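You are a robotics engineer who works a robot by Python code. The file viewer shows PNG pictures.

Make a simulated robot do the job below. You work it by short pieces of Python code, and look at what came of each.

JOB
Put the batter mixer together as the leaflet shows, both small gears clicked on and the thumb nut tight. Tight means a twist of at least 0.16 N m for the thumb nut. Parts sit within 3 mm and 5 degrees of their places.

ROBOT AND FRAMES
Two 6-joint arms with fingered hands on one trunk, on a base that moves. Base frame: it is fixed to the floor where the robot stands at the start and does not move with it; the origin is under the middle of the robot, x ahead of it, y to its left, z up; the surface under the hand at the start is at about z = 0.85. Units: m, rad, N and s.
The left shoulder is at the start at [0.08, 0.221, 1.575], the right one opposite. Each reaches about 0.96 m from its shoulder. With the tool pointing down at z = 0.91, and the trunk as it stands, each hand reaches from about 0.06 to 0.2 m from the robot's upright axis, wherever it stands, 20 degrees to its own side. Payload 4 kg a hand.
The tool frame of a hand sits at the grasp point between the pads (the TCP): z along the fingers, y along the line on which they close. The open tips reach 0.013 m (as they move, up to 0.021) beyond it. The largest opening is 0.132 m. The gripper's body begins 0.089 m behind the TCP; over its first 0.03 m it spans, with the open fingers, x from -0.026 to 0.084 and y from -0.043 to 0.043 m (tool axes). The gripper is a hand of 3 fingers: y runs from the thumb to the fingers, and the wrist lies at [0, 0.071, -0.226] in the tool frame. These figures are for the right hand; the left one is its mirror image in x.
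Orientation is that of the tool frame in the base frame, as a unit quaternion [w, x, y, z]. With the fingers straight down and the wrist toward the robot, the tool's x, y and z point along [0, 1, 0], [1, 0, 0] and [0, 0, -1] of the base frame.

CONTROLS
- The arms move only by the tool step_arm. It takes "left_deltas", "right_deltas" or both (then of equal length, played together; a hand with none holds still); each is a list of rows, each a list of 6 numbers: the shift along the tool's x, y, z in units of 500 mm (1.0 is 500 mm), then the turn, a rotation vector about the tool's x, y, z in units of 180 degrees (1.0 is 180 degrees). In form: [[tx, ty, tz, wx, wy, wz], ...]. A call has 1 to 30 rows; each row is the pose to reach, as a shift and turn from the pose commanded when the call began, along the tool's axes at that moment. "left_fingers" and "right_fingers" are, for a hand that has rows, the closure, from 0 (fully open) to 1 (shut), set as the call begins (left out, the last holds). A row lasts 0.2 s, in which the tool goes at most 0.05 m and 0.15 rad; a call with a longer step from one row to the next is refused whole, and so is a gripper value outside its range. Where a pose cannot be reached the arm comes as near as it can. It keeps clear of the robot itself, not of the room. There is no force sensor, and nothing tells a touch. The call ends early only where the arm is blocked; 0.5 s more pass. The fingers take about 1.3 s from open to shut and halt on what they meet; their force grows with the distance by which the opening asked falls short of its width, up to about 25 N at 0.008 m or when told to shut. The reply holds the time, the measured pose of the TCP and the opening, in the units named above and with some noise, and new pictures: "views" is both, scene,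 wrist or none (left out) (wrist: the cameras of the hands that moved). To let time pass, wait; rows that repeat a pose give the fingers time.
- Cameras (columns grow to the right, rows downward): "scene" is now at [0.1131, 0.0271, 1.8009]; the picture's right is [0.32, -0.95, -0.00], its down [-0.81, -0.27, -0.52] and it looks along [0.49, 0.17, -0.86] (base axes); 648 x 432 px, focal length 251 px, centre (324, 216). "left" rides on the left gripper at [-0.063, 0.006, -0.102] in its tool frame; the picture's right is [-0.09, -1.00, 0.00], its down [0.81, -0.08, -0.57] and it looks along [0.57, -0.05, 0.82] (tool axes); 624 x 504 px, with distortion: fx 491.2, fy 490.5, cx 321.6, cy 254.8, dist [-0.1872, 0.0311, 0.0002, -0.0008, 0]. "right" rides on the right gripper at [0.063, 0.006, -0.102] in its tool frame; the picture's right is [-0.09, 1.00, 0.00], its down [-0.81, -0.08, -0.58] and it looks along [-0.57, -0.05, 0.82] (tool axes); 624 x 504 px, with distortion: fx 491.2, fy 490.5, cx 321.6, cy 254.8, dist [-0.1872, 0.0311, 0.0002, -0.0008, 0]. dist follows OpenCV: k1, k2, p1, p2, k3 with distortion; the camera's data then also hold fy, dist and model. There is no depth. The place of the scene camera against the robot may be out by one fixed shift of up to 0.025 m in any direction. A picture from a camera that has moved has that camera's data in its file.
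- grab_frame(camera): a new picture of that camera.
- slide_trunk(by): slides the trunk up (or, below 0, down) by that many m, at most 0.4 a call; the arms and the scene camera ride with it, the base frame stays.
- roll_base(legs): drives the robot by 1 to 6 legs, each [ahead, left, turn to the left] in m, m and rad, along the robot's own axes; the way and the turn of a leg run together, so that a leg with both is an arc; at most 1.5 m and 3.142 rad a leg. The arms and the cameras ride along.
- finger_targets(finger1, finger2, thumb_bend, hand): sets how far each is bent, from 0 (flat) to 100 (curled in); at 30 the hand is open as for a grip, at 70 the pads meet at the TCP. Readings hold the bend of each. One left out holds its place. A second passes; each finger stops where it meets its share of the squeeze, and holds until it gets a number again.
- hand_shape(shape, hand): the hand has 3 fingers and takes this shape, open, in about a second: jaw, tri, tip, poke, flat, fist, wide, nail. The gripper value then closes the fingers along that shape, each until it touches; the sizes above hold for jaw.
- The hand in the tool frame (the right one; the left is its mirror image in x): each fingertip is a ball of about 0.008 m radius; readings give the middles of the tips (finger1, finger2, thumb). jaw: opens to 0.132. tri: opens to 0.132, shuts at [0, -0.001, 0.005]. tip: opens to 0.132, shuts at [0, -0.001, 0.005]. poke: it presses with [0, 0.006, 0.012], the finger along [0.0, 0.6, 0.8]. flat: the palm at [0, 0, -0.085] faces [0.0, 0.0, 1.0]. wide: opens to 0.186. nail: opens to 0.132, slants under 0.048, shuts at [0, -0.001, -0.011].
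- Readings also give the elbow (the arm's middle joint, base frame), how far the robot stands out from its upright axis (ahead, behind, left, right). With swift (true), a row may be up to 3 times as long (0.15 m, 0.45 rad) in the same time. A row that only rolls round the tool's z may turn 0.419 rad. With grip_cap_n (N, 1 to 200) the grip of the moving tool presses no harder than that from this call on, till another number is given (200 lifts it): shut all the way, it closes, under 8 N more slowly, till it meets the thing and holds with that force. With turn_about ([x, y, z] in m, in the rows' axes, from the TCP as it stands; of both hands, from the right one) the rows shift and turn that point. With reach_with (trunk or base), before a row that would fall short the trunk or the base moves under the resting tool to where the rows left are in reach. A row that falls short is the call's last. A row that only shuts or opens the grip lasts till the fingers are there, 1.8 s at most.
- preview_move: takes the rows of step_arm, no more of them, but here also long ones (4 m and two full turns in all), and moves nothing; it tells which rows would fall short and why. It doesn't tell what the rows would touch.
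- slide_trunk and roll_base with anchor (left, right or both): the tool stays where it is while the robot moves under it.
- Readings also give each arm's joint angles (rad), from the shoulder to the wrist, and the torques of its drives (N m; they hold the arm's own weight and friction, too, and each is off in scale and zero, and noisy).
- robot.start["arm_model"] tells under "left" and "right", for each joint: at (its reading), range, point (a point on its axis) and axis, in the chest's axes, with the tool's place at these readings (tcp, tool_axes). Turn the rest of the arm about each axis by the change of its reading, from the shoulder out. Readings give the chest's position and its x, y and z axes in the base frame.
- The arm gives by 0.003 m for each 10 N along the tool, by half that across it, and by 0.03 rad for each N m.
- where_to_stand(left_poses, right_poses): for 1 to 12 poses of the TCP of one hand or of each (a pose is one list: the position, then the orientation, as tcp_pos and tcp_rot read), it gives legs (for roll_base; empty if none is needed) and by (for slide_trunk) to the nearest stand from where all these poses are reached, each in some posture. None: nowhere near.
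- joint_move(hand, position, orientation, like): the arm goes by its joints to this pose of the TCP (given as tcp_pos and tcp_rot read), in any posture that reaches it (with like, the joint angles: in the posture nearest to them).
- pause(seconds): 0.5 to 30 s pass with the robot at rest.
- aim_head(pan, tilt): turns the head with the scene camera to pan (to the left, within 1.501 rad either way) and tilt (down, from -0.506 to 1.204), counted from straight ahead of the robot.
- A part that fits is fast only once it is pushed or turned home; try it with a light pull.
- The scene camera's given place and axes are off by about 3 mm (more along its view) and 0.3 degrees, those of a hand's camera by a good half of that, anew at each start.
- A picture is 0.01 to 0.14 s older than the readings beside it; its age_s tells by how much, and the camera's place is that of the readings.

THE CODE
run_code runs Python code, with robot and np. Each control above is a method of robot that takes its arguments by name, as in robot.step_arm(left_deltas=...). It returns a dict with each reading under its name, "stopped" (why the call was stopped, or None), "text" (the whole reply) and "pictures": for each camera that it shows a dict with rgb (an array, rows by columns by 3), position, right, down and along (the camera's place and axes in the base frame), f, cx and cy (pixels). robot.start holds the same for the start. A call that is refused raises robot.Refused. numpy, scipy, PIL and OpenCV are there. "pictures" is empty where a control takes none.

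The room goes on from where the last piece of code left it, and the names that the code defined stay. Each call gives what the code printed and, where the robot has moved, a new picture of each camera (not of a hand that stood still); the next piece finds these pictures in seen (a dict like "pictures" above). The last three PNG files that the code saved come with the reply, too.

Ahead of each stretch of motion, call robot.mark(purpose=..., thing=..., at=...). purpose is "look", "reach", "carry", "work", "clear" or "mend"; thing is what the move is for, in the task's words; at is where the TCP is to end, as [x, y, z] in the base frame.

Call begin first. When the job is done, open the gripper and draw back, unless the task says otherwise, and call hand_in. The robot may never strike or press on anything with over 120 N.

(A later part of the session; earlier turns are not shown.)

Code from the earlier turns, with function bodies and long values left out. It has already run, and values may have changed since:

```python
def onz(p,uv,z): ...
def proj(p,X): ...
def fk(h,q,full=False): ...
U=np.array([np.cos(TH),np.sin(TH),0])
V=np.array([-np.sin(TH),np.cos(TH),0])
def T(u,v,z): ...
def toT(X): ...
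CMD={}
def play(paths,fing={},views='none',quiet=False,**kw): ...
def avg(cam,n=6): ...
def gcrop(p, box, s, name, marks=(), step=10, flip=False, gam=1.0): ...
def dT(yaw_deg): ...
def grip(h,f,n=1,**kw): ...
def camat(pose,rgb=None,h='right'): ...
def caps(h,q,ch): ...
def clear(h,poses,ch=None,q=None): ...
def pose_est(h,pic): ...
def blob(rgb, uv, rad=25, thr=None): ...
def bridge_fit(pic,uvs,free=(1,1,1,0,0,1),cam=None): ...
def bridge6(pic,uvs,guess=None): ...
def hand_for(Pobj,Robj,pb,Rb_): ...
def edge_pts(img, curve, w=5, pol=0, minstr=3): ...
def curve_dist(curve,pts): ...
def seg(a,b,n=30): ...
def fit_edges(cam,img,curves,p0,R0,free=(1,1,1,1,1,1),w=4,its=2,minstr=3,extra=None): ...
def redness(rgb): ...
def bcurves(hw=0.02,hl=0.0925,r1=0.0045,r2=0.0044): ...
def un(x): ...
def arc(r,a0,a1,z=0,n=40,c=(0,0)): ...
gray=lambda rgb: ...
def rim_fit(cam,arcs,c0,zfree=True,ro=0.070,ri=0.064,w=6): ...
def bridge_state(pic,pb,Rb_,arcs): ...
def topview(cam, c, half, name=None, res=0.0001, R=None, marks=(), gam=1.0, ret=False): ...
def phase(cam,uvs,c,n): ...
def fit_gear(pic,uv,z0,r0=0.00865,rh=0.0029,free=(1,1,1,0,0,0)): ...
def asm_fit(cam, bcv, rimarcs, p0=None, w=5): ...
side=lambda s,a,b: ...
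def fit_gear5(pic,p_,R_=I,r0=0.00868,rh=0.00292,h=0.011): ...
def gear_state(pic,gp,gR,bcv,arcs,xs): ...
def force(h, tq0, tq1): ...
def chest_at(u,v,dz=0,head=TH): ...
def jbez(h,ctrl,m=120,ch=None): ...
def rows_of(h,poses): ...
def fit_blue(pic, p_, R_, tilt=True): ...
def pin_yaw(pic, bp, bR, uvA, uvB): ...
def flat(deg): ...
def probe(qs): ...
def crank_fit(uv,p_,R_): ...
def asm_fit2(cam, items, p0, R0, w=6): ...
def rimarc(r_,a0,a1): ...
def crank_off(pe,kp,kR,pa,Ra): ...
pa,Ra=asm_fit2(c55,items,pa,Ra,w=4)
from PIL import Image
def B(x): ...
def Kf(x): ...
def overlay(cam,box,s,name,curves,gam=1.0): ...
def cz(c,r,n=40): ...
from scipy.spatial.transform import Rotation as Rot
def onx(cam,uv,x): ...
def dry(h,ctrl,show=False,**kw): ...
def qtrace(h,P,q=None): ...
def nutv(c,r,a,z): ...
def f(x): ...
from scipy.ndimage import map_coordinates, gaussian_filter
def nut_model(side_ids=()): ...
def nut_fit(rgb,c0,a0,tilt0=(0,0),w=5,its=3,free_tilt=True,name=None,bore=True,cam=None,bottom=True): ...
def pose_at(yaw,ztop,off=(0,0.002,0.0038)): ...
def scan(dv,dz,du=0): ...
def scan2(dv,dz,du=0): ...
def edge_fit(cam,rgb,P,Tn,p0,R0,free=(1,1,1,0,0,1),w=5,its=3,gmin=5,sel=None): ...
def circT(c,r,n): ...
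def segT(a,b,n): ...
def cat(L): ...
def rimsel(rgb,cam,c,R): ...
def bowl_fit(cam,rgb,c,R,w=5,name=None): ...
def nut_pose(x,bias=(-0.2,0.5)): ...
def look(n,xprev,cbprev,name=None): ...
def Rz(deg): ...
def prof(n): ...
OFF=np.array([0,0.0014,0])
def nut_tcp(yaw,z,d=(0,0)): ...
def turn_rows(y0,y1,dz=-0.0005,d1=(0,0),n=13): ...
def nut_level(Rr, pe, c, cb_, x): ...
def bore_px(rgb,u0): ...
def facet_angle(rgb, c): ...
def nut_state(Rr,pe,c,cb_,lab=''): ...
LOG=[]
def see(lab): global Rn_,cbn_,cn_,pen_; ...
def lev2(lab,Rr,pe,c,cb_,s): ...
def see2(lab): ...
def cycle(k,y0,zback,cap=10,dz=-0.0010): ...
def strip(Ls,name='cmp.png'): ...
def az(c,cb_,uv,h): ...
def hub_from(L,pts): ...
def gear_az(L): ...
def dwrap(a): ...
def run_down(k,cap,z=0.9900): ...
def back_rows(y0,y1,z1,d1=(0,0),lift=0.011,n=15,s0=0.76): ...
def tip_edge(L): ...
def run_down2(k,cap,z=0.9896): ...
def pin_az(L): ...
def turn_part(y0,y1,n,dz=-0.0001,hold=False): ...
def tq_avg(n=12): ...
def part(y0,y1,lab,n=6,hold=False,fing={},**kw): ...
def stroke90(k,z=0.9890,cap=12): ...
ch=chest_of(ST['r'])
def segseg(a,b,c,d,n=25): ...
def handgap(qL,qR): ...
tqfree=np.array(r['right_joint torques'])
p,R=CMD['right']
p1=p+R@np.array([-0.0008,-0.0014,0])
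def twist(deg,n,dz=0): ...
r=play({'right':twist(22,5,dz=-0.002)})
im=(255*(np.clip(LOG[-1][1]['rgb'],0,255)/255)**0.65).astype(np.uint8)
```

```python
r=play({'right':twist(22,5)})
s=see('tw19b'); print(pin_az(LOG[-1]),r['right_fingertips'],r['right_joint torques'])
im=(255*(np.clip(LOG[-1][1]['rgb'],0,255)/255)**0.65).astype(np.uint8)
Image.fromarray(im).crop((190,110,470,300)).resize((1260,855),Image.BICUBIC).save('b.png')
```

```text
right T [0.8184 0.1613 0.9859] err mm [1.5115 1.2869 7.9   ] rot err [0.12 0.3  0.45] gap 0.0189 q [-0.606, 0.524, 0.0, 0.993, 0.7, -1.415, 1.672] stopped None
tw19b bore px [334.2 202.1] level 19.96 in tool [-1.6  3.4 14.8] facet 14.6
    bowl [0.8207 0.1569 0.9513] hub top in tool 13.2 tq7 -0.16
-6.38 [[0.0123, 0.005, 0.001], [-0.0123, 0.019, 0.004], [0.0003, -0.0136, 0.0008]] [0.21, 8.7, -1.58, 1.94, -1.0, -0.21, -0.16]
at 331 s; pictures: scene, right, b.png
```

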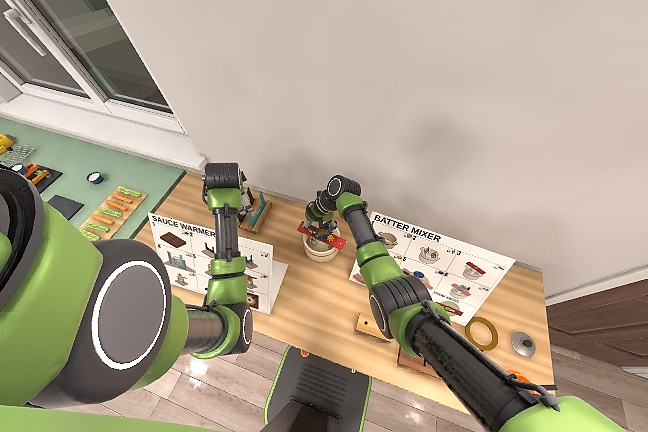

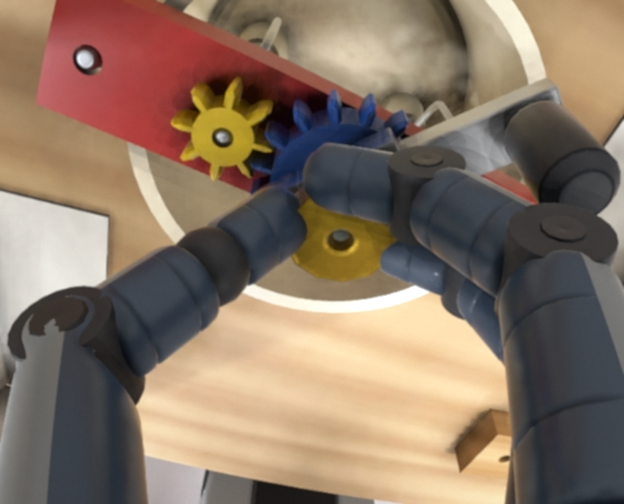

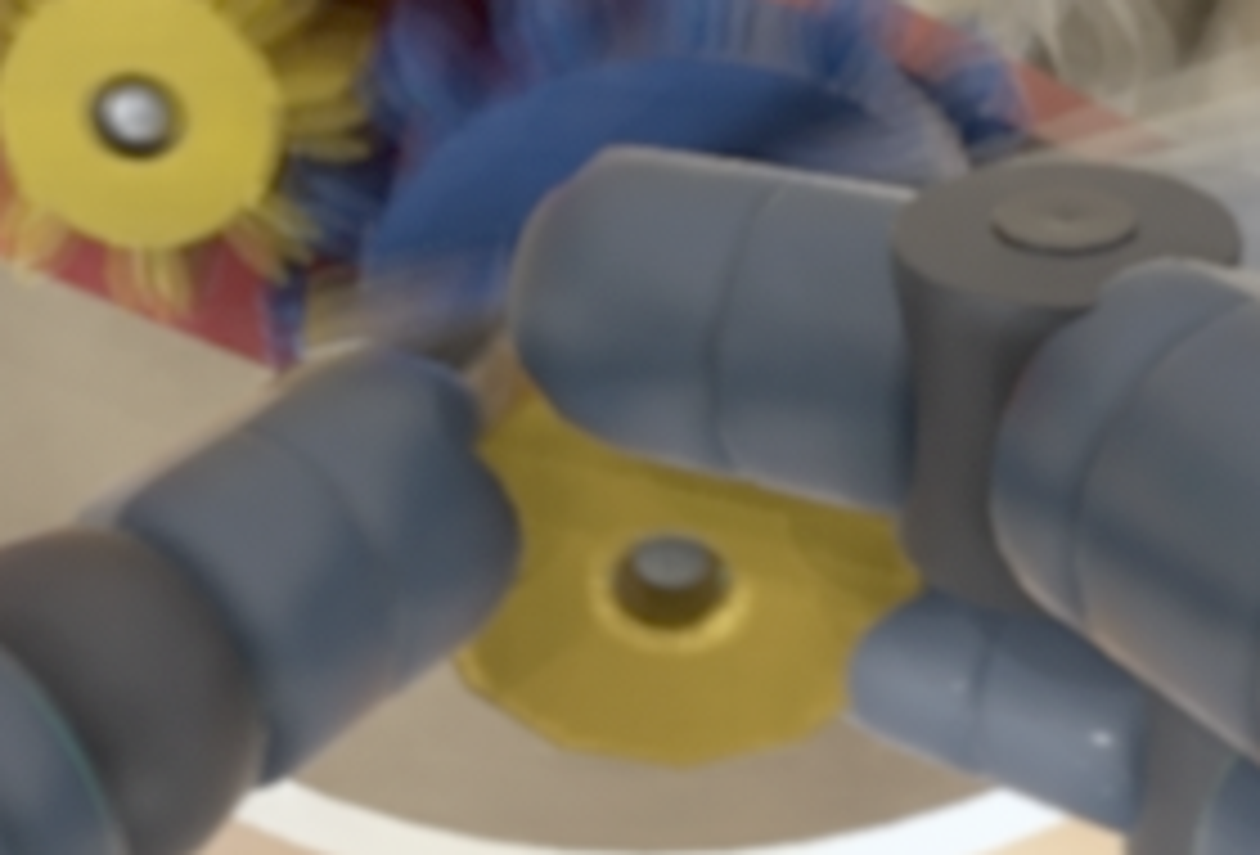

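```python
p,R=CMD['right']
robot.mark(purpose='mend',thing='bridge',at=[p[0],p[1],1.002])
r=play({'right':[(np.array([p[0],p[1],z]),R) for z in (0.9835,0.988,0.995,1.002)]},{'right':0.78})
s=see('open19'); print(pin_az(LOG[-1]),r['right_fingertips'],r['right_joint torques'])
Image.fromarray(np.clip(LOG[-1][1]['rgb'],0,255).astype(np.uint8)).resize((1248,1008),Image.LANCZOS).save('a.png')
```

```text
right T [0.8176 0.158  1.0017] err mm [ 0.6381 -2.0368 -0.3   ] rot err [ 0.05 -0.11  0.09] gap 0.0279 q [-0.604, 0.501, 0.0, 1.08, 0.691, -1.459, 1.714] stopped None
open19 bore px [324.9 239.7] level 55.35 in tool [-0.8  0.9 -4.8] facet 21.5
    bowl [0.8201 0.1551 0.9515] hub top in tool 29.1 tq7 -0.12
-6.62 [[0.0125, 0.0209, 0.0049], [-0.0117, 0.0222, 0.005], [0.0003, -0.0219, 0.0039]] [-0.45, 17.46, -1.73, 7.89, 0.52, 0.06, -0.12]
at 332 s; pictures: scene, right, a.png
```

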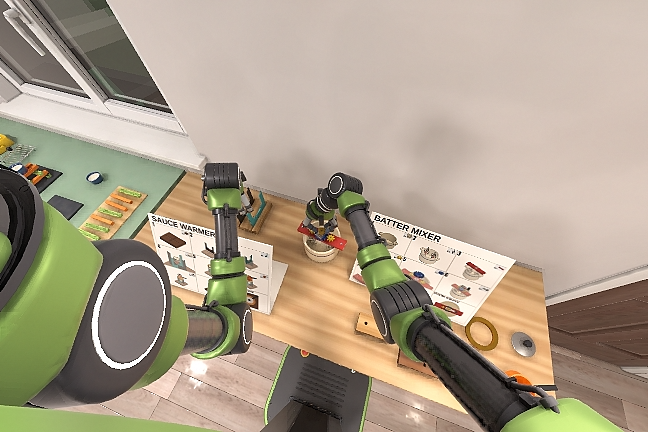

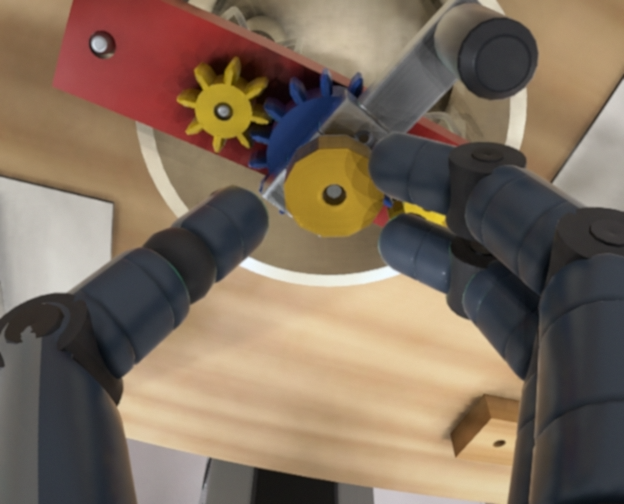

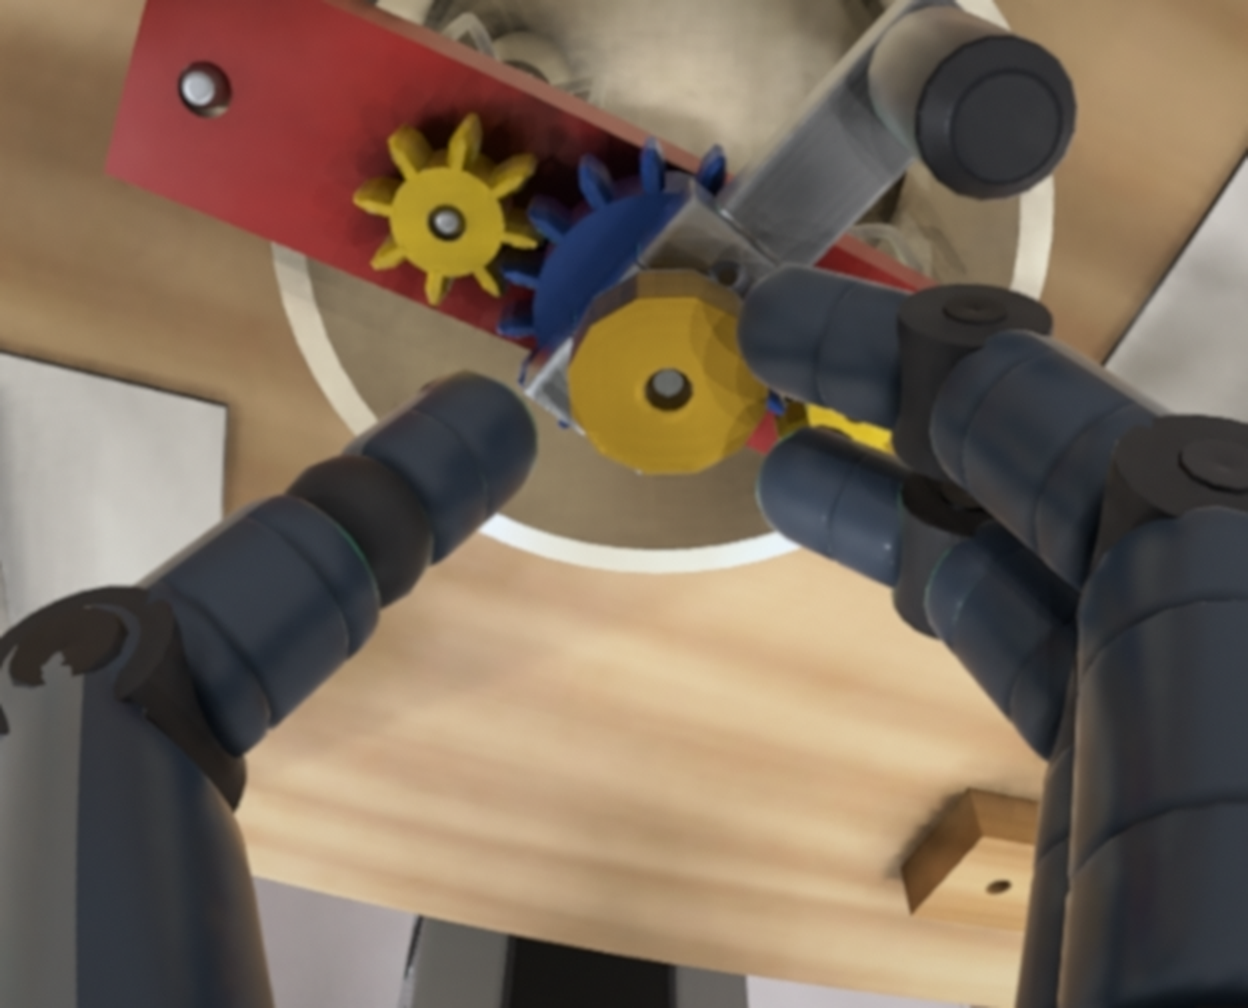

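```python
L=LOG[-1]; Rr,pe,c,cb_=L[1:5]
uv=bore_px(Rr['rgb'],(333,195)); X=onz(c,uv,cb_[2]+0.0325); ct=pe[1].T@(X-pe[0]); print(uv,ct*1000,toT(X)-toT(cb_))
fa=facet_angle(Rr['rgb'],ct); print('facet',fa)
xx=nut_fit(Rr['rgb'],ct,fa,tilt0=(-0.3,0.4),free_tilt=False,w=3,its=4,bottom=False,name='o.png'); print('size level',1000*((pe[0]+pe[1]@(xx[:3]/1000))[2]-cb_[2]))
def yaw_of(pe): y=toT(pe[1][:,1]); return np.degrees(np.arctan2(y[1],y[0]))%360
for L in LOG[-16:]:
    f_=L[5][2] if L[0]!='open19' else fa
    print(L[0],'yaw',round(yaw_of(L[2]),1),'facet',round(f_,1),'bridge',pin_az(L),'nut on post',round((f_-yaw_of(L[2])+pin_az(L))%30,1))
print('knob',az(c,cb_,(501,60),0.0525))
# wrench from the joint torques
def jac(q):
    p0,R0=fk('right',q)[:2]; J=[]
    for i in (0,1,3,4,5,6):
        d=np.array(q,float); d[i]+=1e-5; p1,R1=fk('right',d)[:2]
        J.append(np.r_[ch[1]@(p1-p0)/1e-5, ch[1]@Rot.from_matrix(R1@R0.T).as_rotvec()/1e-5])
    return np.array(J)
q=[-0.609,0.625,0,0.819,0.679,-1.597,1.323]; J=jac(q); print(J.round(2))
d=(np.array([-0.54,10.42,-1.67,2.88,-0.41,0.49,0.21])-np.array([-0.52,19.28,-1.7,7.07,0.22,-0.33,0.07]))[[0,1,3,4,5,6]]
W=np.diag(1/np.array([0.4,0.8,0.5,0.15,0.25,0.1]))
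for cols in ([0,1,2,5],):
    A=W@J[:,cols]; sol=np.linalg.lstsq(A,W@d,rcond=None)[0]; print(sol, np.sqrt(np.diag(np.linalg.inv(A.T@A))))
```

```text
[333.7787 194.7417] [-1.1264  3.4406 18.0655] [-0.0019 -0.0008  0.0325]
facet 17.778539800967405
nut top in tool mm [-1.94  3.43 19.63] tilt [-0.3  0.4] turn 18.0 res 0.13 85
size level 30.934537685054607
turn15 yaw 230.1 facet 9.2 bridge 0.0 nut on post 19.1
back15 yaw 338.0 facet 27.6 bridge 0.25 nut on post 19.8
part16a yaw 293.2 facet 22.4 bridge 0.25 nut on post 29.5
part16b yaw 248.1 facet 21.7 bridge -0.12 nut on post 13.5
back16 yaw 338.0 facet 22.3 bridge -0.12 nut on post 14.1
part17a yaw 293.0 facet 12.1 bridge 0.75 nut on post 19.9
part17b yaw 247.9 facet 10.8 bridge 0.0 nut on post 2.9
back17 yaw 338.0 facet 9.3 bridge 0.25 nut on post 1.6
part18a yaw 293.3 facet 10.5 bridge 0.5 nut on post 17.8
part18b yaw 248.4 facet 3.0 bridge -2.94 nut on post 21.7
open18 yaw 248.2 facet 28.7 bridge -4.5 nut on post 16.0
back18 yaw 338.1 facet 28.5 bridge -4.38 nut on post 16.0
press19 yaw 338.1 facet 28.4 bridge -4.38 nut on post 15.9
tw19a yaw 316.7 facet 21.6 bridge -5.0 nut on post 29.9
tw19b yaw 294.3 facet 14.6 bridge -6.38 nut on post 13.9
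open19 yaw 294.0 facet 17.8 bridge -6.62 nut on post 17.1
knob (-20.9, 52.6)
[[ 0.52 -0.25  0.    0.    0.   -1.  ]
 [ 0.31  0.5   0.57  0.85 -0.53  0.  ]
 [ 0.16  0.26  0.32  0.85 -0.53  0.  ]
 [-0.19  0.13  0.07  0.53  0.84 -0.13]
 [ 0.13  0.18 -0.01  0.62 -0.48 -0.62]
 [-0.03 -0.09 -0.   -0.6   0.23 -0.77]]
[ -0.2439   2.094  -15.7286  -0.412 ] [0.5316 0.8731 1.276  0.1358]
at 332 s; pictures: o.png
```

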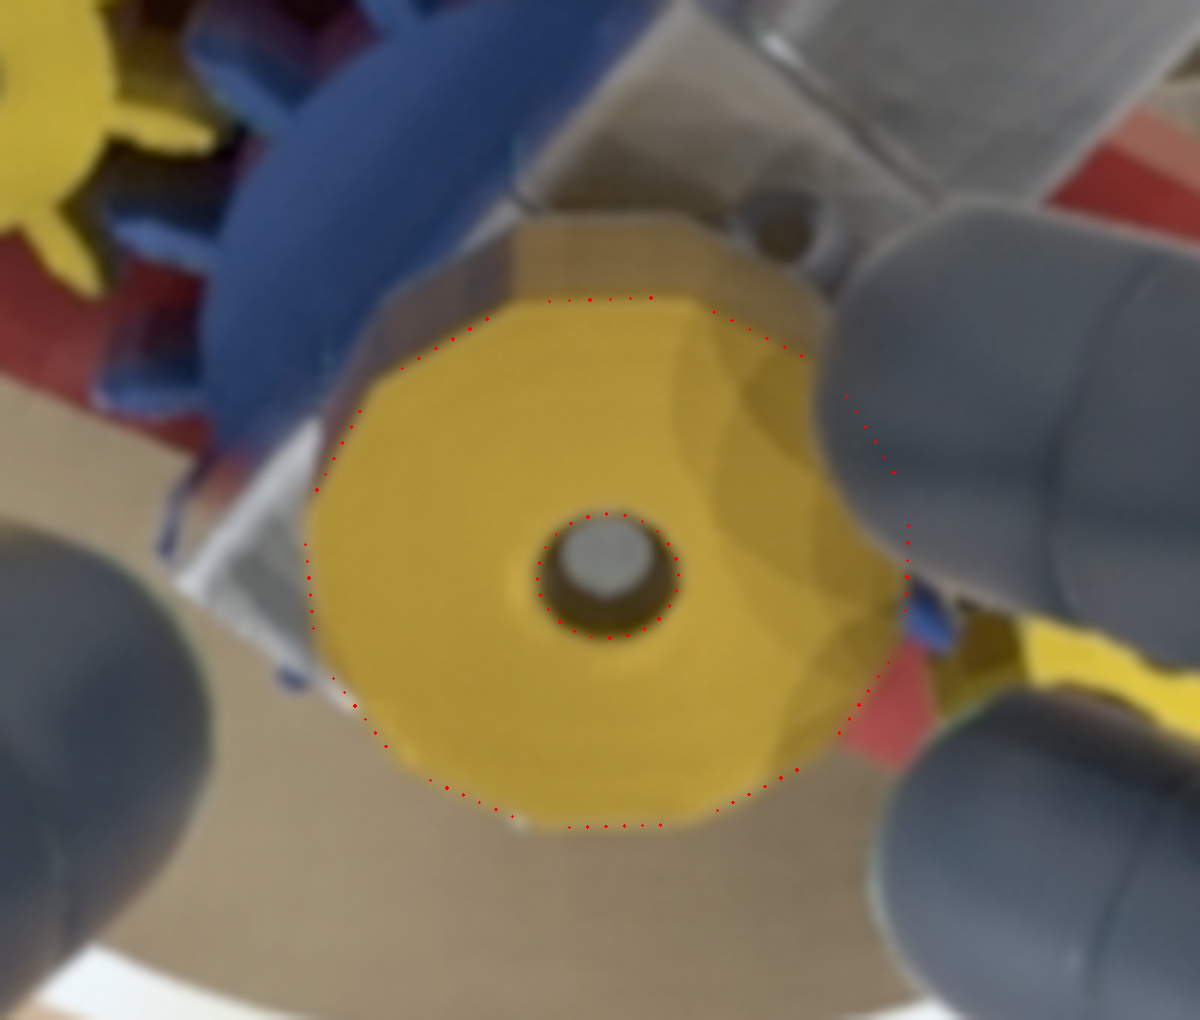

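```python
L=LOG[-1]; Rr,pe,c,cb_=L[1:5]
PC=T(0.8198,0.1546,0)   # post, in command frame
Kc=onz(c,(501,60),cb_[2]+0.0525); print(toT(Kc), toT(pe[0]), toT(CMD['right'][0]))
BHd=-0.5-6.6; AZF=270+BHd
def knob_tcp(azd,yaw,z):
    R=dT(yaw); P=PC+0.0536*(np.cos(np.radians(azd))*U+np.sin(np.radians(azd))*V)-R@np.array([0,0.002,0]); P[2]=z
    return P,R
print(toT(knob_tcp(339.5,290,0.996)[0]))
A=[knob_tcp(339.5+(AZF-2-339.5)*s,290+40*s,0.996) for s in np.linspace(0,1,9)]
print(clear('right',A)); Q=qtrace('right',A); print(Q.round(2)[[0,4,8]])
for q in Q[[0,4,8]]:
    C=caps('right',q,ch); print(round(max(max(toT(a)[0],toT(b_)[0])+r_ for a,b_,r_ in C.values()),3))
```

```text
[0.8693 0.1363 1.004 ] [0.8178 0.1579 1.0021] [0.8169 0.1601 1.002 ]
[0.8693 0.1377 0.996 ]
clearance {'sauce': (0.154, 'fing', 8), 'mixer': (0.044, 'wrist', 5)} ik err 0.0 q end [-0.54  0.54  0.    0.99  0.63 -1.86  1.14]
0.044
[[-0.52  0.62  0.    0.84  0.7  -1.38  1.64]
 [-0.5   0.58  0.    0.92  0.68 -1.64  1.37]
 [-0.54  0.54  0.    0.99  0.63 -1.86  1.14]]
0.965
0.96
0.94
at 332 s; pictures: none, as the robot has not moved
```

```python
p,R=CMD['right']
pk,Rk_=knob_tcp(339.5,290,0.996); pk=pk-0.0005*V
robot.mark(purpose='mend',thing='crank',at=list(pk))
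def mid(s,z):
    q=p+(pk-p)*s; q[2]=z; return q,dT(294-4*s)
r=play({'right':[mid(0.02,1.014),mid(0.2,1.025),mid(0.55,1.028),mid(0.88,1.025),mid(0.99,1.014),mid(1,1.002),mid(1,0.996)]})
Rk1=avg('right',2)
```

```text
right T [0.8707 0.1345 0.996 ] err mm [ 1.3811 -2.705   0.    ] rot err [ 0.15 -0.06 -0.02] gap 0.029 q [-0.524, 0.606, 0.0, 0.887, 0.7, -1.396, 1.648] stopped None
at 334 s; pictures: scene, right
```

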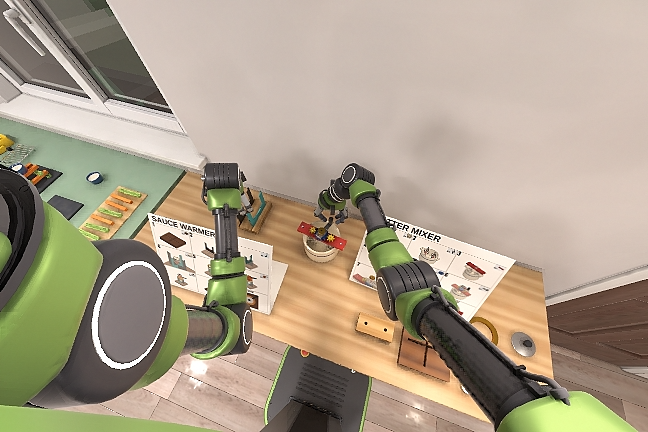

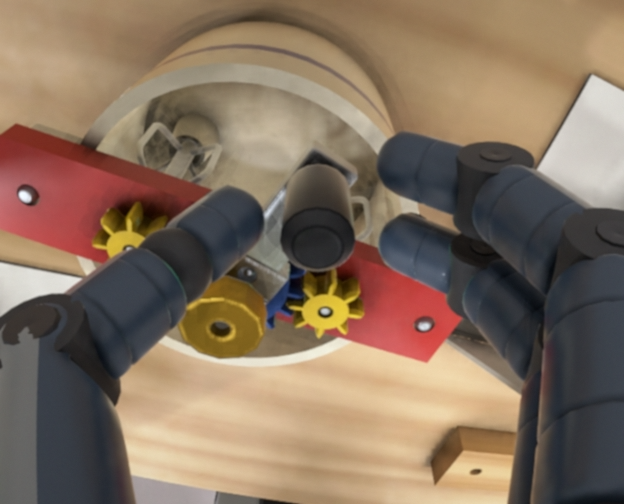

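```python
A=[knob_tcp(339.5+(AZF-1.5-339.5)*s,290+40*s,0.996) for s in prof(9)]
A=[(a+(-0.001*U+0.002*V)*(1-s),b) for (a,b),s in zip(A,prof(9))]
p,R=CMD['right']
robot.mark(purpose='mend',thing='crank',at=list(A[-1][0]))
r=play({'right':[(p-0.001*U+0.002*V,R)]+A},{'right':0.87},grip_cap_n=8)
Rk2=avg('right',3); pek=pose_est('right',Rk2); ck=camat(pek,Rk2['rgb'],'right')
Image.fromarray(np.clip(Rk2['rgb'],0,255).astype(np.uint8)).resize((1248,1008),Image.LANCZOS).save('a.png')
```

```text
right T [0.8109 0.1021 0.9969] err mm [ 0.8354 -0.5402  0.9   ] rot err [ 0.08 -0.09  0.1 ] gap 0.017 q [-0.539, 0.524, 0.0, 1.03, 0.625, -1.873, 1.148] stopped None
at 337 s; pictures: scene, right, a.png
```

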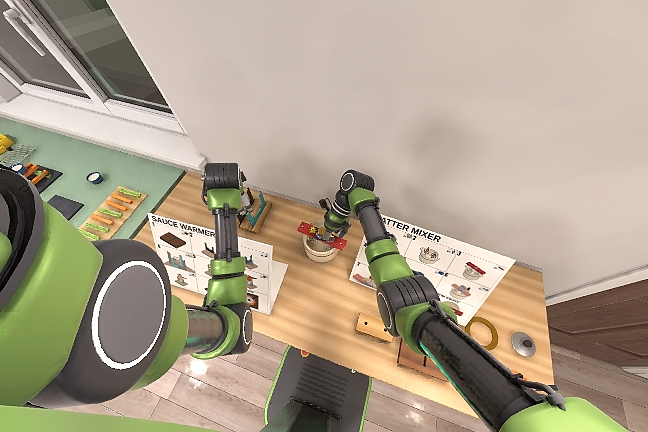

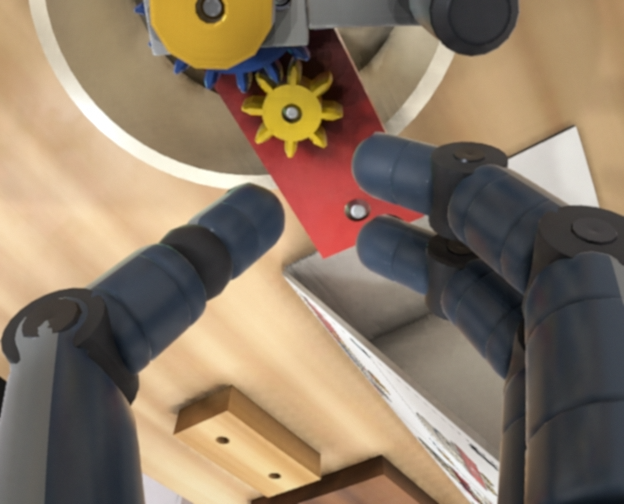

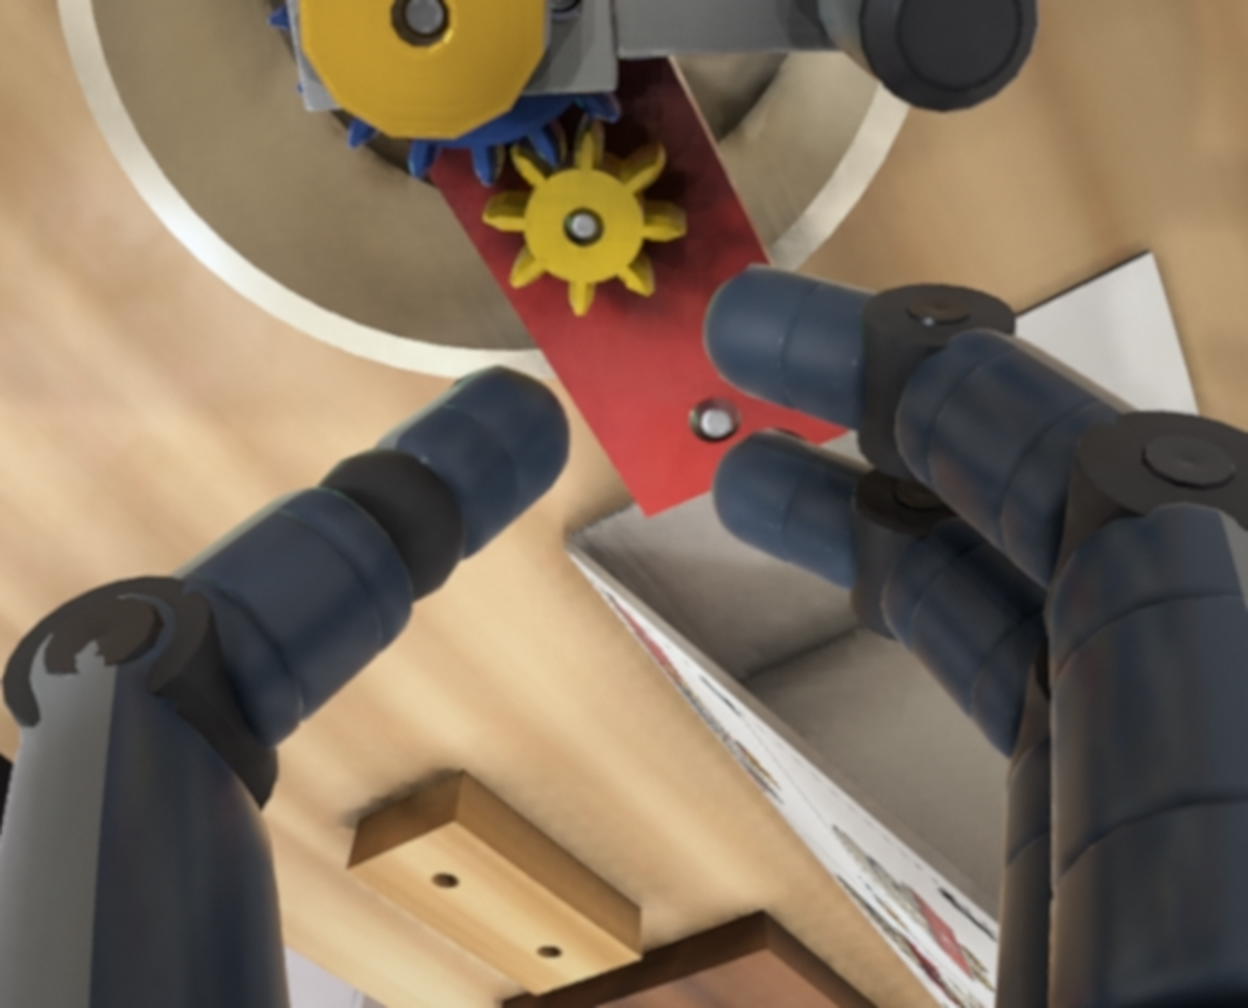

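```python
cbk,ok=bowl_fit(ck,Rk2['rgb'],cb_,Rz(-6.6)@Ra,w=7)
print(pin_az(('k',Rk2,pek,ck,cbk)))
print(az(ck,cbk,(476,9),0.0525), toT(onz(ck,(476,9),cbk[2]+0.0525)))
a=toT(onz(ck,(310,27.5),cbk[2]+0.0205)); b=toT(onz(ck,(413,24.5),cbk[2]+0.0205)); print(np.degrees(np.arctan2(*(b-a)[[1,0]])))
print(toT(onz(ck,(211,9),cbk[2]+0.0315)))
```

```text
bowl [0.82   0.1567 0.9516] res 0.13 72
-7.38
(-33.4, 53.1) [0.8644 0.1275 1.0041]
-32.695241925513706
[0.8191 0.1558 0.9831]
at 337 s; pictures: none, as the robot has not moved
```

```python
PC=T(0.8198,0.1556,0); AZF=262.5
for ye in (236,255,270,290):
    A=[knob_tcp(327+(AZF-327)*s,305+(ye-305)*s,0.996) for s in np.linspace(0,1,7)]
    print(ye,end=' '); clear('right',A)
A=[knob_tcp(261.4+(327-261.4)*s,330-25*s,0.996) for s in prof(6)]
robot.mark(purpose='mend',thing='crank',at=list(A[-1][0]))
r=play({'right':A},{'right':0.76})
```

```text
236 clearance {'sauce': (0.17, 'palm', 6), 'mixer': (0.013, 'cam', 6)} ik err 0.0 q end [-0.6   0.25  0.    1.44  0.28 -1.04  2.7 ]
255 clearance {'sauce': (0.17, 'palm', 6), 'mixer': (0.019, 'fing', 5)} ik err 0.0 q end [-0.56  0.28  0.    1.39  0.5  -1.17  2.31]
270 clearance {'sauce': (0.17, 'palm', 6), 'mixer': (0.019, 'fing', 6)} ik err 0.0 q end [-0.54  0.32  0.    1.33  0.61 -1.3   2.05]
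290 clearance {'sauce': (0.159, 'fing', 6), 'mixer': (0.023, 'fing', 6)} ik err 0.0 q end [-0.52  0.39  0.    1.23  0.69 -1.5   1.73]
right T [0.8643 0.1285 0.9962] err mm [0.74   0.4711 0.2   ] rot err [-0.04 -0.16  0.32] gap 0.0309 q [-0.517, 0.648, 0.0, 0.819, 0.691, -1.553, 1.422] stopped None
at 338 s; pictures: scene, right
```

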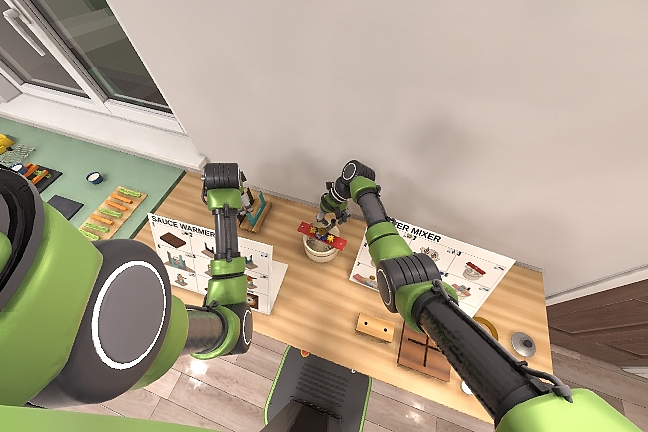

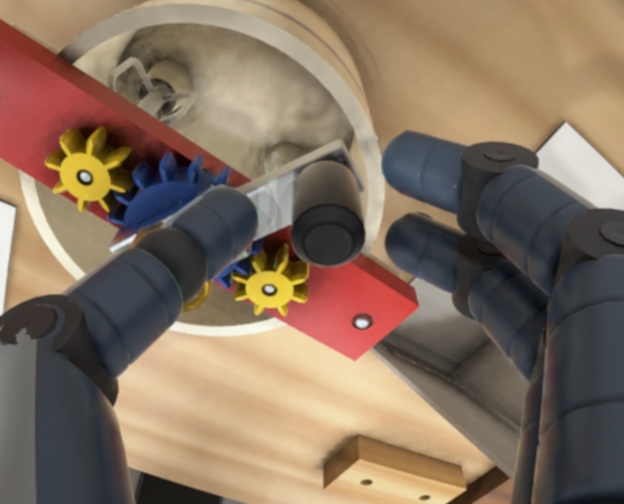

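```python
r=grip('right',0.935,2,grip_cap_n=8); print(r['right_fingertips'])
A=[knob_tcp(327+(AZF-0.3-327)*s,305-20*s,0.996) for s in prof(8)]
robot.mark(purpose='mend',thing='crank',at=list(A[-1][0]))
r=play({'right':A}); print(r['right_fingertips'])
Rk3=avg('right',3); pek=pose_est('right',Rk3); ck=camat(pek,Rk3['rgb'],'right')
Image.fromarray(np.clip(Rk3['rgb'],0,255).astype(np.uint8)).resize((1248,1008),Image.LANCZOS).save('a.png')
cbk,ok=bowl_fit(ck,Rk3['rgb'],cbk,Rz(-7)@Ra,w=7); print(pin_az(('k',Rk3,pek,ck,cbk)))
```

```text
right T [0.8642 0.1289 0.9959] err mm [ 0.5817  0.8648 -0.1   ] rot err [-0.04 -0.16  0.32] gap 0.0132 q [-0.517, 0.648, 0.0, 0.817, 0.693, -1.552, 1.419] stopped None
[[0.0122, 0.0114, 0.0045], [-0.0119, 0.0145, 0.0053], [0.0001, -0.0132, 0.0033]]
right T [0.813  0.1038 0.9971] err mm [ 1.0173 -0.6675  1.1   ] rot err [ 0.33 -0.25  0.19] gap 0.0107 q [-0.527, 0.358, 0.0, 1.283, 0.675, -1.454, 1.81] stopped None
[[0.012, 0.0152, 0.0045], [-0.0123, 0.0105, 0.0049], [-0.0002, -0.0111, 0.0029]]
bowl [0.8207 0.1556 0.9526] res 0.23 51
-6.0
at 342 s; pictures: scene, right, a.png
```

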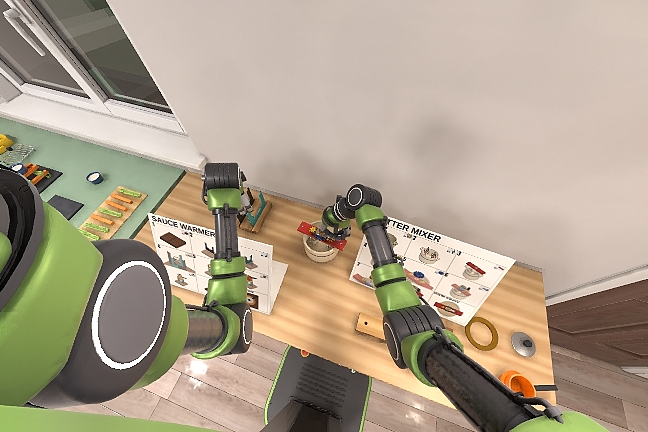

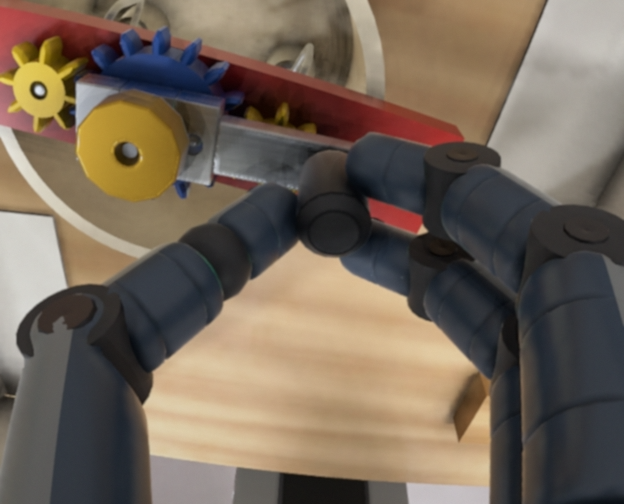

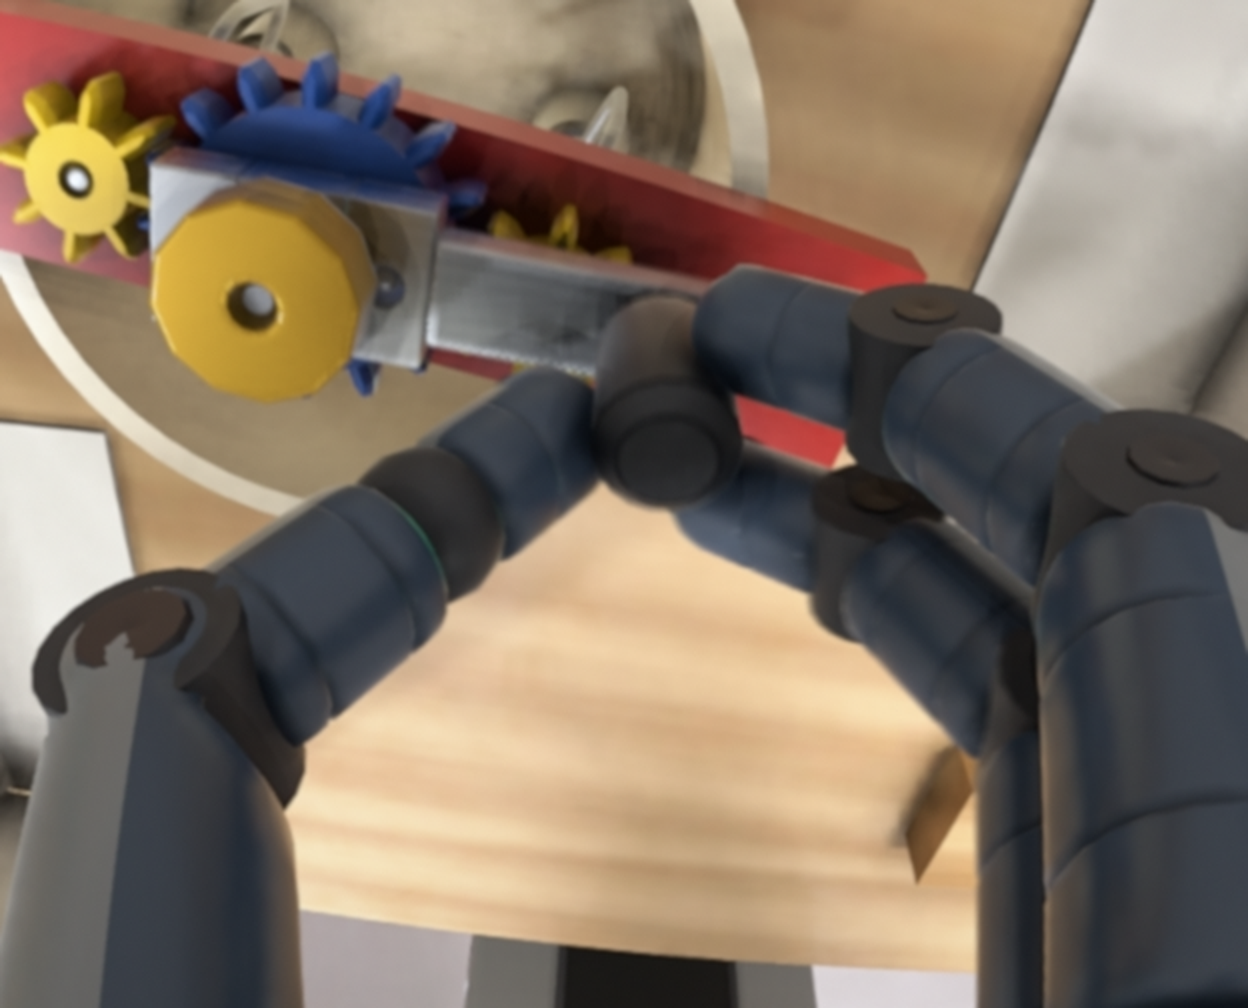

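```python
print('knob',az(ck,cbk,(333,229.5),0.0525),'nut',toT(onz(ck,(126.5,152.5),cbk[2]+0.0315))-toT(cbk))
def hd(c,u1,u2,z):
    a=toT(onz(c,u1,z)); b=toT(onz(c,u2,z)); return round(np.degrees(np.arctan2(*(b-a)[[1,0]]))%360,1)
gcrop(Rk3,(0,0,300,220),4,'a.png',gam=0.7); gcrop(Rk3,(200,40,500,260),4,'b.png',gam=0.7)
```

```text
knob (-93.3, 53.9) nut [-0.0017  0.0003  0.0315]
at 342 s; pictures: a.png, b.png
```

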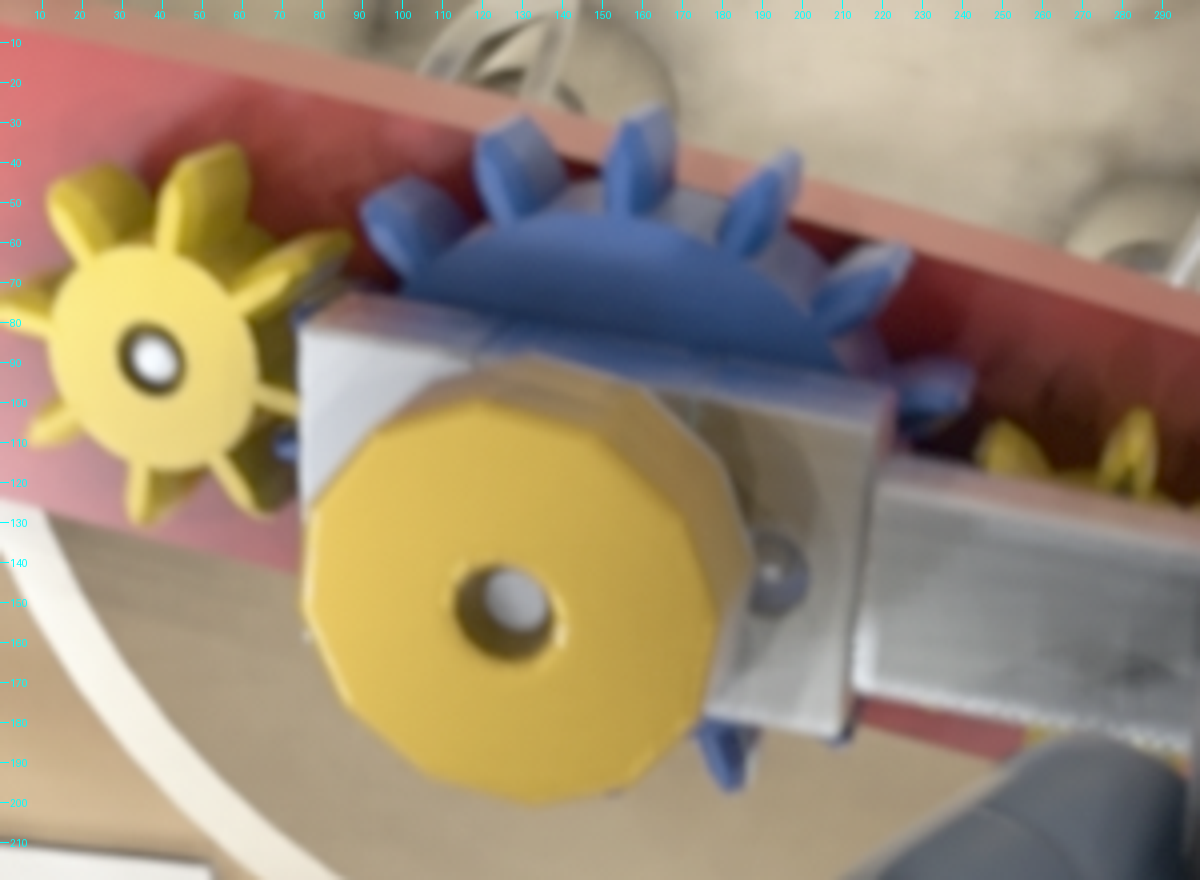

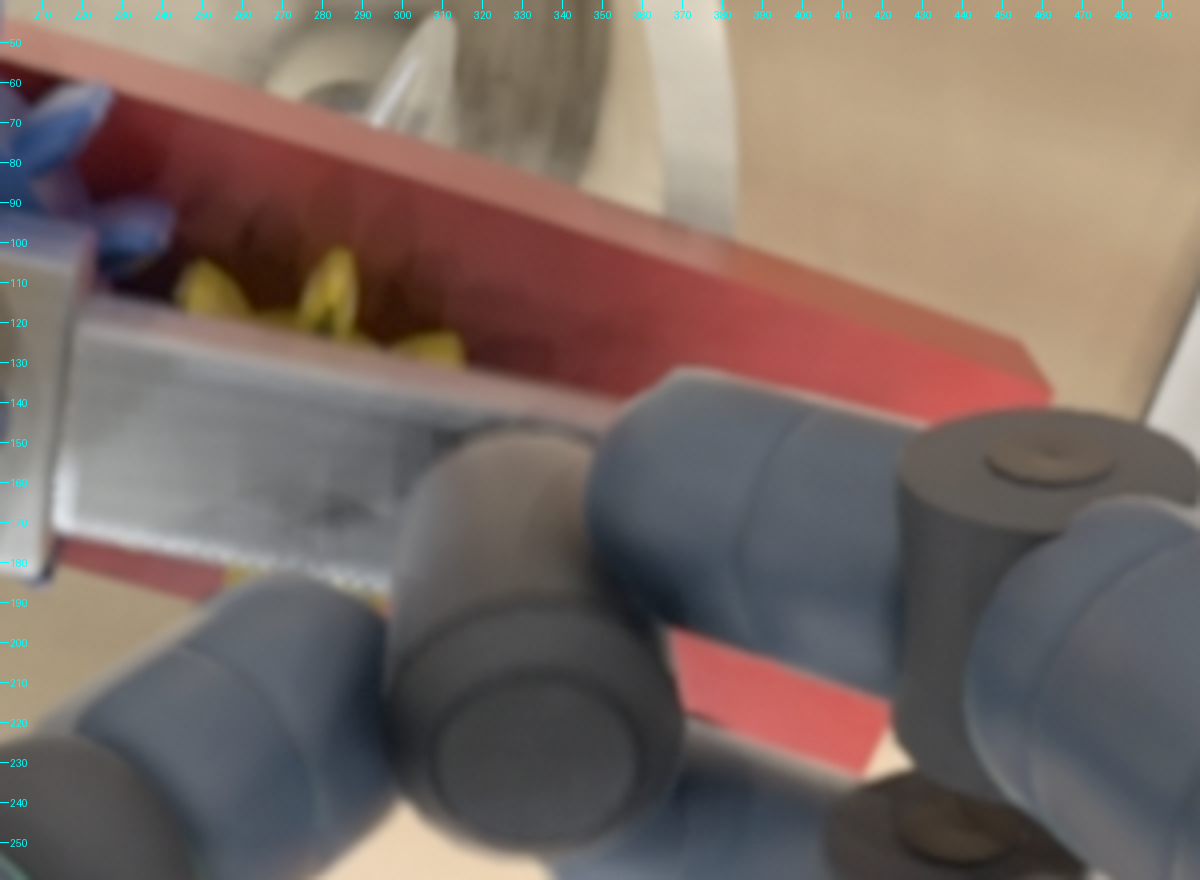

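```python
z0=cbk[2]
print('bridge',hd(ck,(0,7.3),(200,53.3),z0),hd(ck,(200,53.3),(462.5,137),z0))
print('hub',hd(ck,(74.5,82),(219,105),z0+0.021),'arm',hd(ck,(213,172),(297,185.5),z0+0.019),hd(ck,(220,122),(350,144.5),z0+0.019))
print('tooth',[hd(ck,(37.5,89),u,z0+0.0112) for u in [(74,100.5),(63,127),(33,128),(8,108),(13,50),(47,42),(75,64)]])
print('blue',[hd(ck,(140,127),u,z0+0.0112) for u in [(93,55),(121,39),(155,36),(191,49),(220,74),(183,196)]])
print(proj(ck,cbk+np.array([0,0,0.0112])))
```

```text
bridge 262.5 261.9
hub 268.0 arm 269.2 269.0
tooth [258.3, 213.4, 167.5, 122.8, 32.3, 344.0, 304.6]
blue [34.8, 12.5, 351.6, 330.3, 309.9, 212.6]
[[150.865  119.9059]]
at 342 s; pictures: none, as the robot has not moved
```

```python
a0=AZF-0.3
A=[knob_tcp(a0-13*s,285-4*s,0.996) for s in (0.25,0.6,0.87,1)]
print(clear('right',A))
robot.mark(purpose='mend',thing='crank',at=list(A[-1][0]))
r=play({'right':A})
Rk4=avg('right',3); pek=pose_est('right',Rk4); ck=camat(pek,Rk4['rgb'],'right')
cbk,ok=bowl_fit(ck,Rk4['rgb'],cbk,Rz(-7)@Ra,w=7)
def gear_phase(c,rgb,cen,n=8,r0=0.0125,r1=0.016,col='y'):
    a=np.radians(np.arange(0,360,1.5)); f=rgb.astype(float)
    m=np.clip(((f[...,0]+f[...,1])/2-f[...,2]-20)/60,0,1)*np.clip((f[...,1]/np.maximum(f[...,0],1)-0.6)/0.2,0,1)*f[...,1]/255
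    z=0
    for r_ in np.linspace(r0,r1,5):
        uv=proj(c,cen+r_*(np.cos(a)[:,None]*U+np.sin(a)[:,None]*V)); v=map_coordinates(m,[uv[:,1],uv[:,0]],order=1,mode='constant')
        z=z+np.sum(v**2*np.exp(1j*n*a))
    return round(np.degrees(np.angle(z))/n%(360/n),1)
gcrop(Rk4,(0,0,300,220),4,'a.png',gam=0.7)
```

```text
clearance {'sauce': (0.153, 'fing', 3), 'mixer': (0.021, 'fing', 0)} ik err 0.0 q end [-0.55  0.33  0.    1.31  0.66 -1.41  1.89]
0.021
right T [0.8018 0.1064 0.997 ] err mm [ 1.4615 -1.1044  1.    ] rot err [ 0.03 -0.11  0.1 ] gap 0.009 q [-0.546, 0.321, 0.0, 1.34, 0.656, -1.415, 1.897] stopped None
bowl [0.8213 0.1558 0.9521] res 0.22 48
at 344 s; pictures: scene, right, a.png
```

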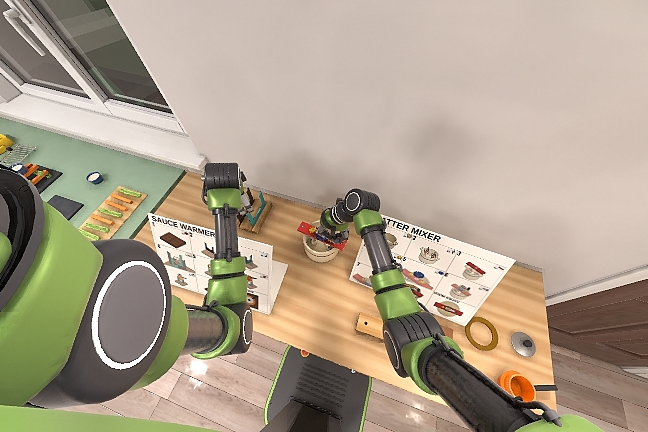

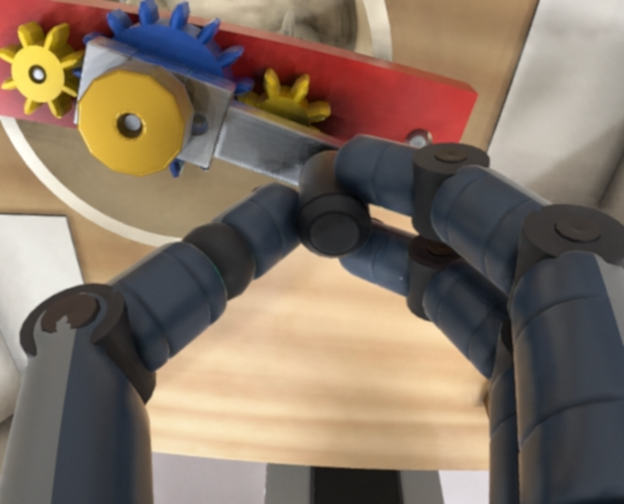

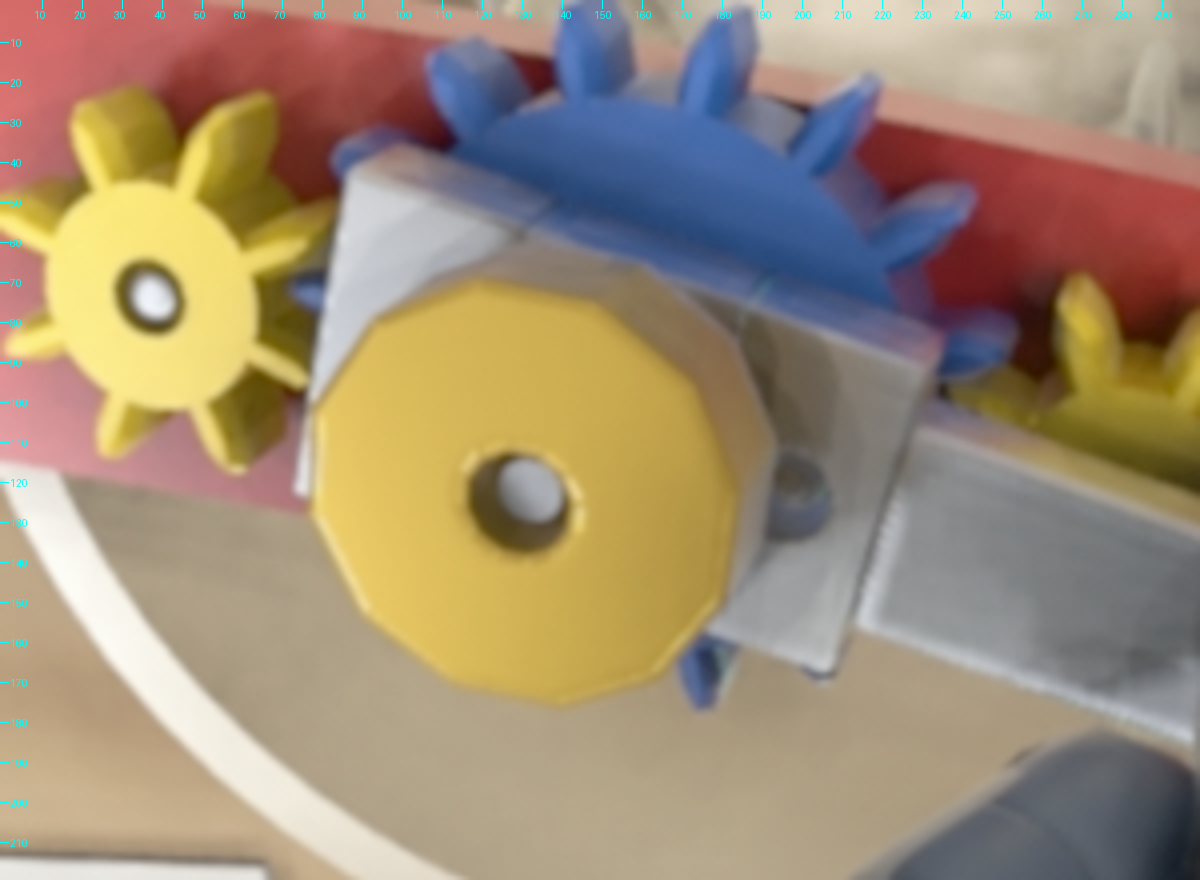

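```python
z0=cbk[2]
print('bridge',hd(ck,(100,5),(297,46),z0),hd(ck,(15,119),(75,127),z0))
print('hub',hd(ck,(86,42.5),(231,90.5),z0+0.021),'arm',hd(ck,(214,155.5),(297,184),z0+0.019))
print('tooth',[hd(ck,(36.7,73.3),u,z0+0.0112) for u in [(76,94.5),(58,116),(26.5,112.5),(2,85.5),(19,29),(55,29),(78,58)]])
print('knob',az(ck,cbk,(333,230),0.0525))
gcrop(Rk4,(230,40,500,260),4,'b.png',gam=0.7)
```

```text
bridge 261.5 264.7
hub 254.3 arm 254.2
tooth [242.5, 200.8, 155.7, 107.1, 16.5, 329.6, 288.9]
knob (-105.7, 54.0)
at 344 s; pictures: b.png
```

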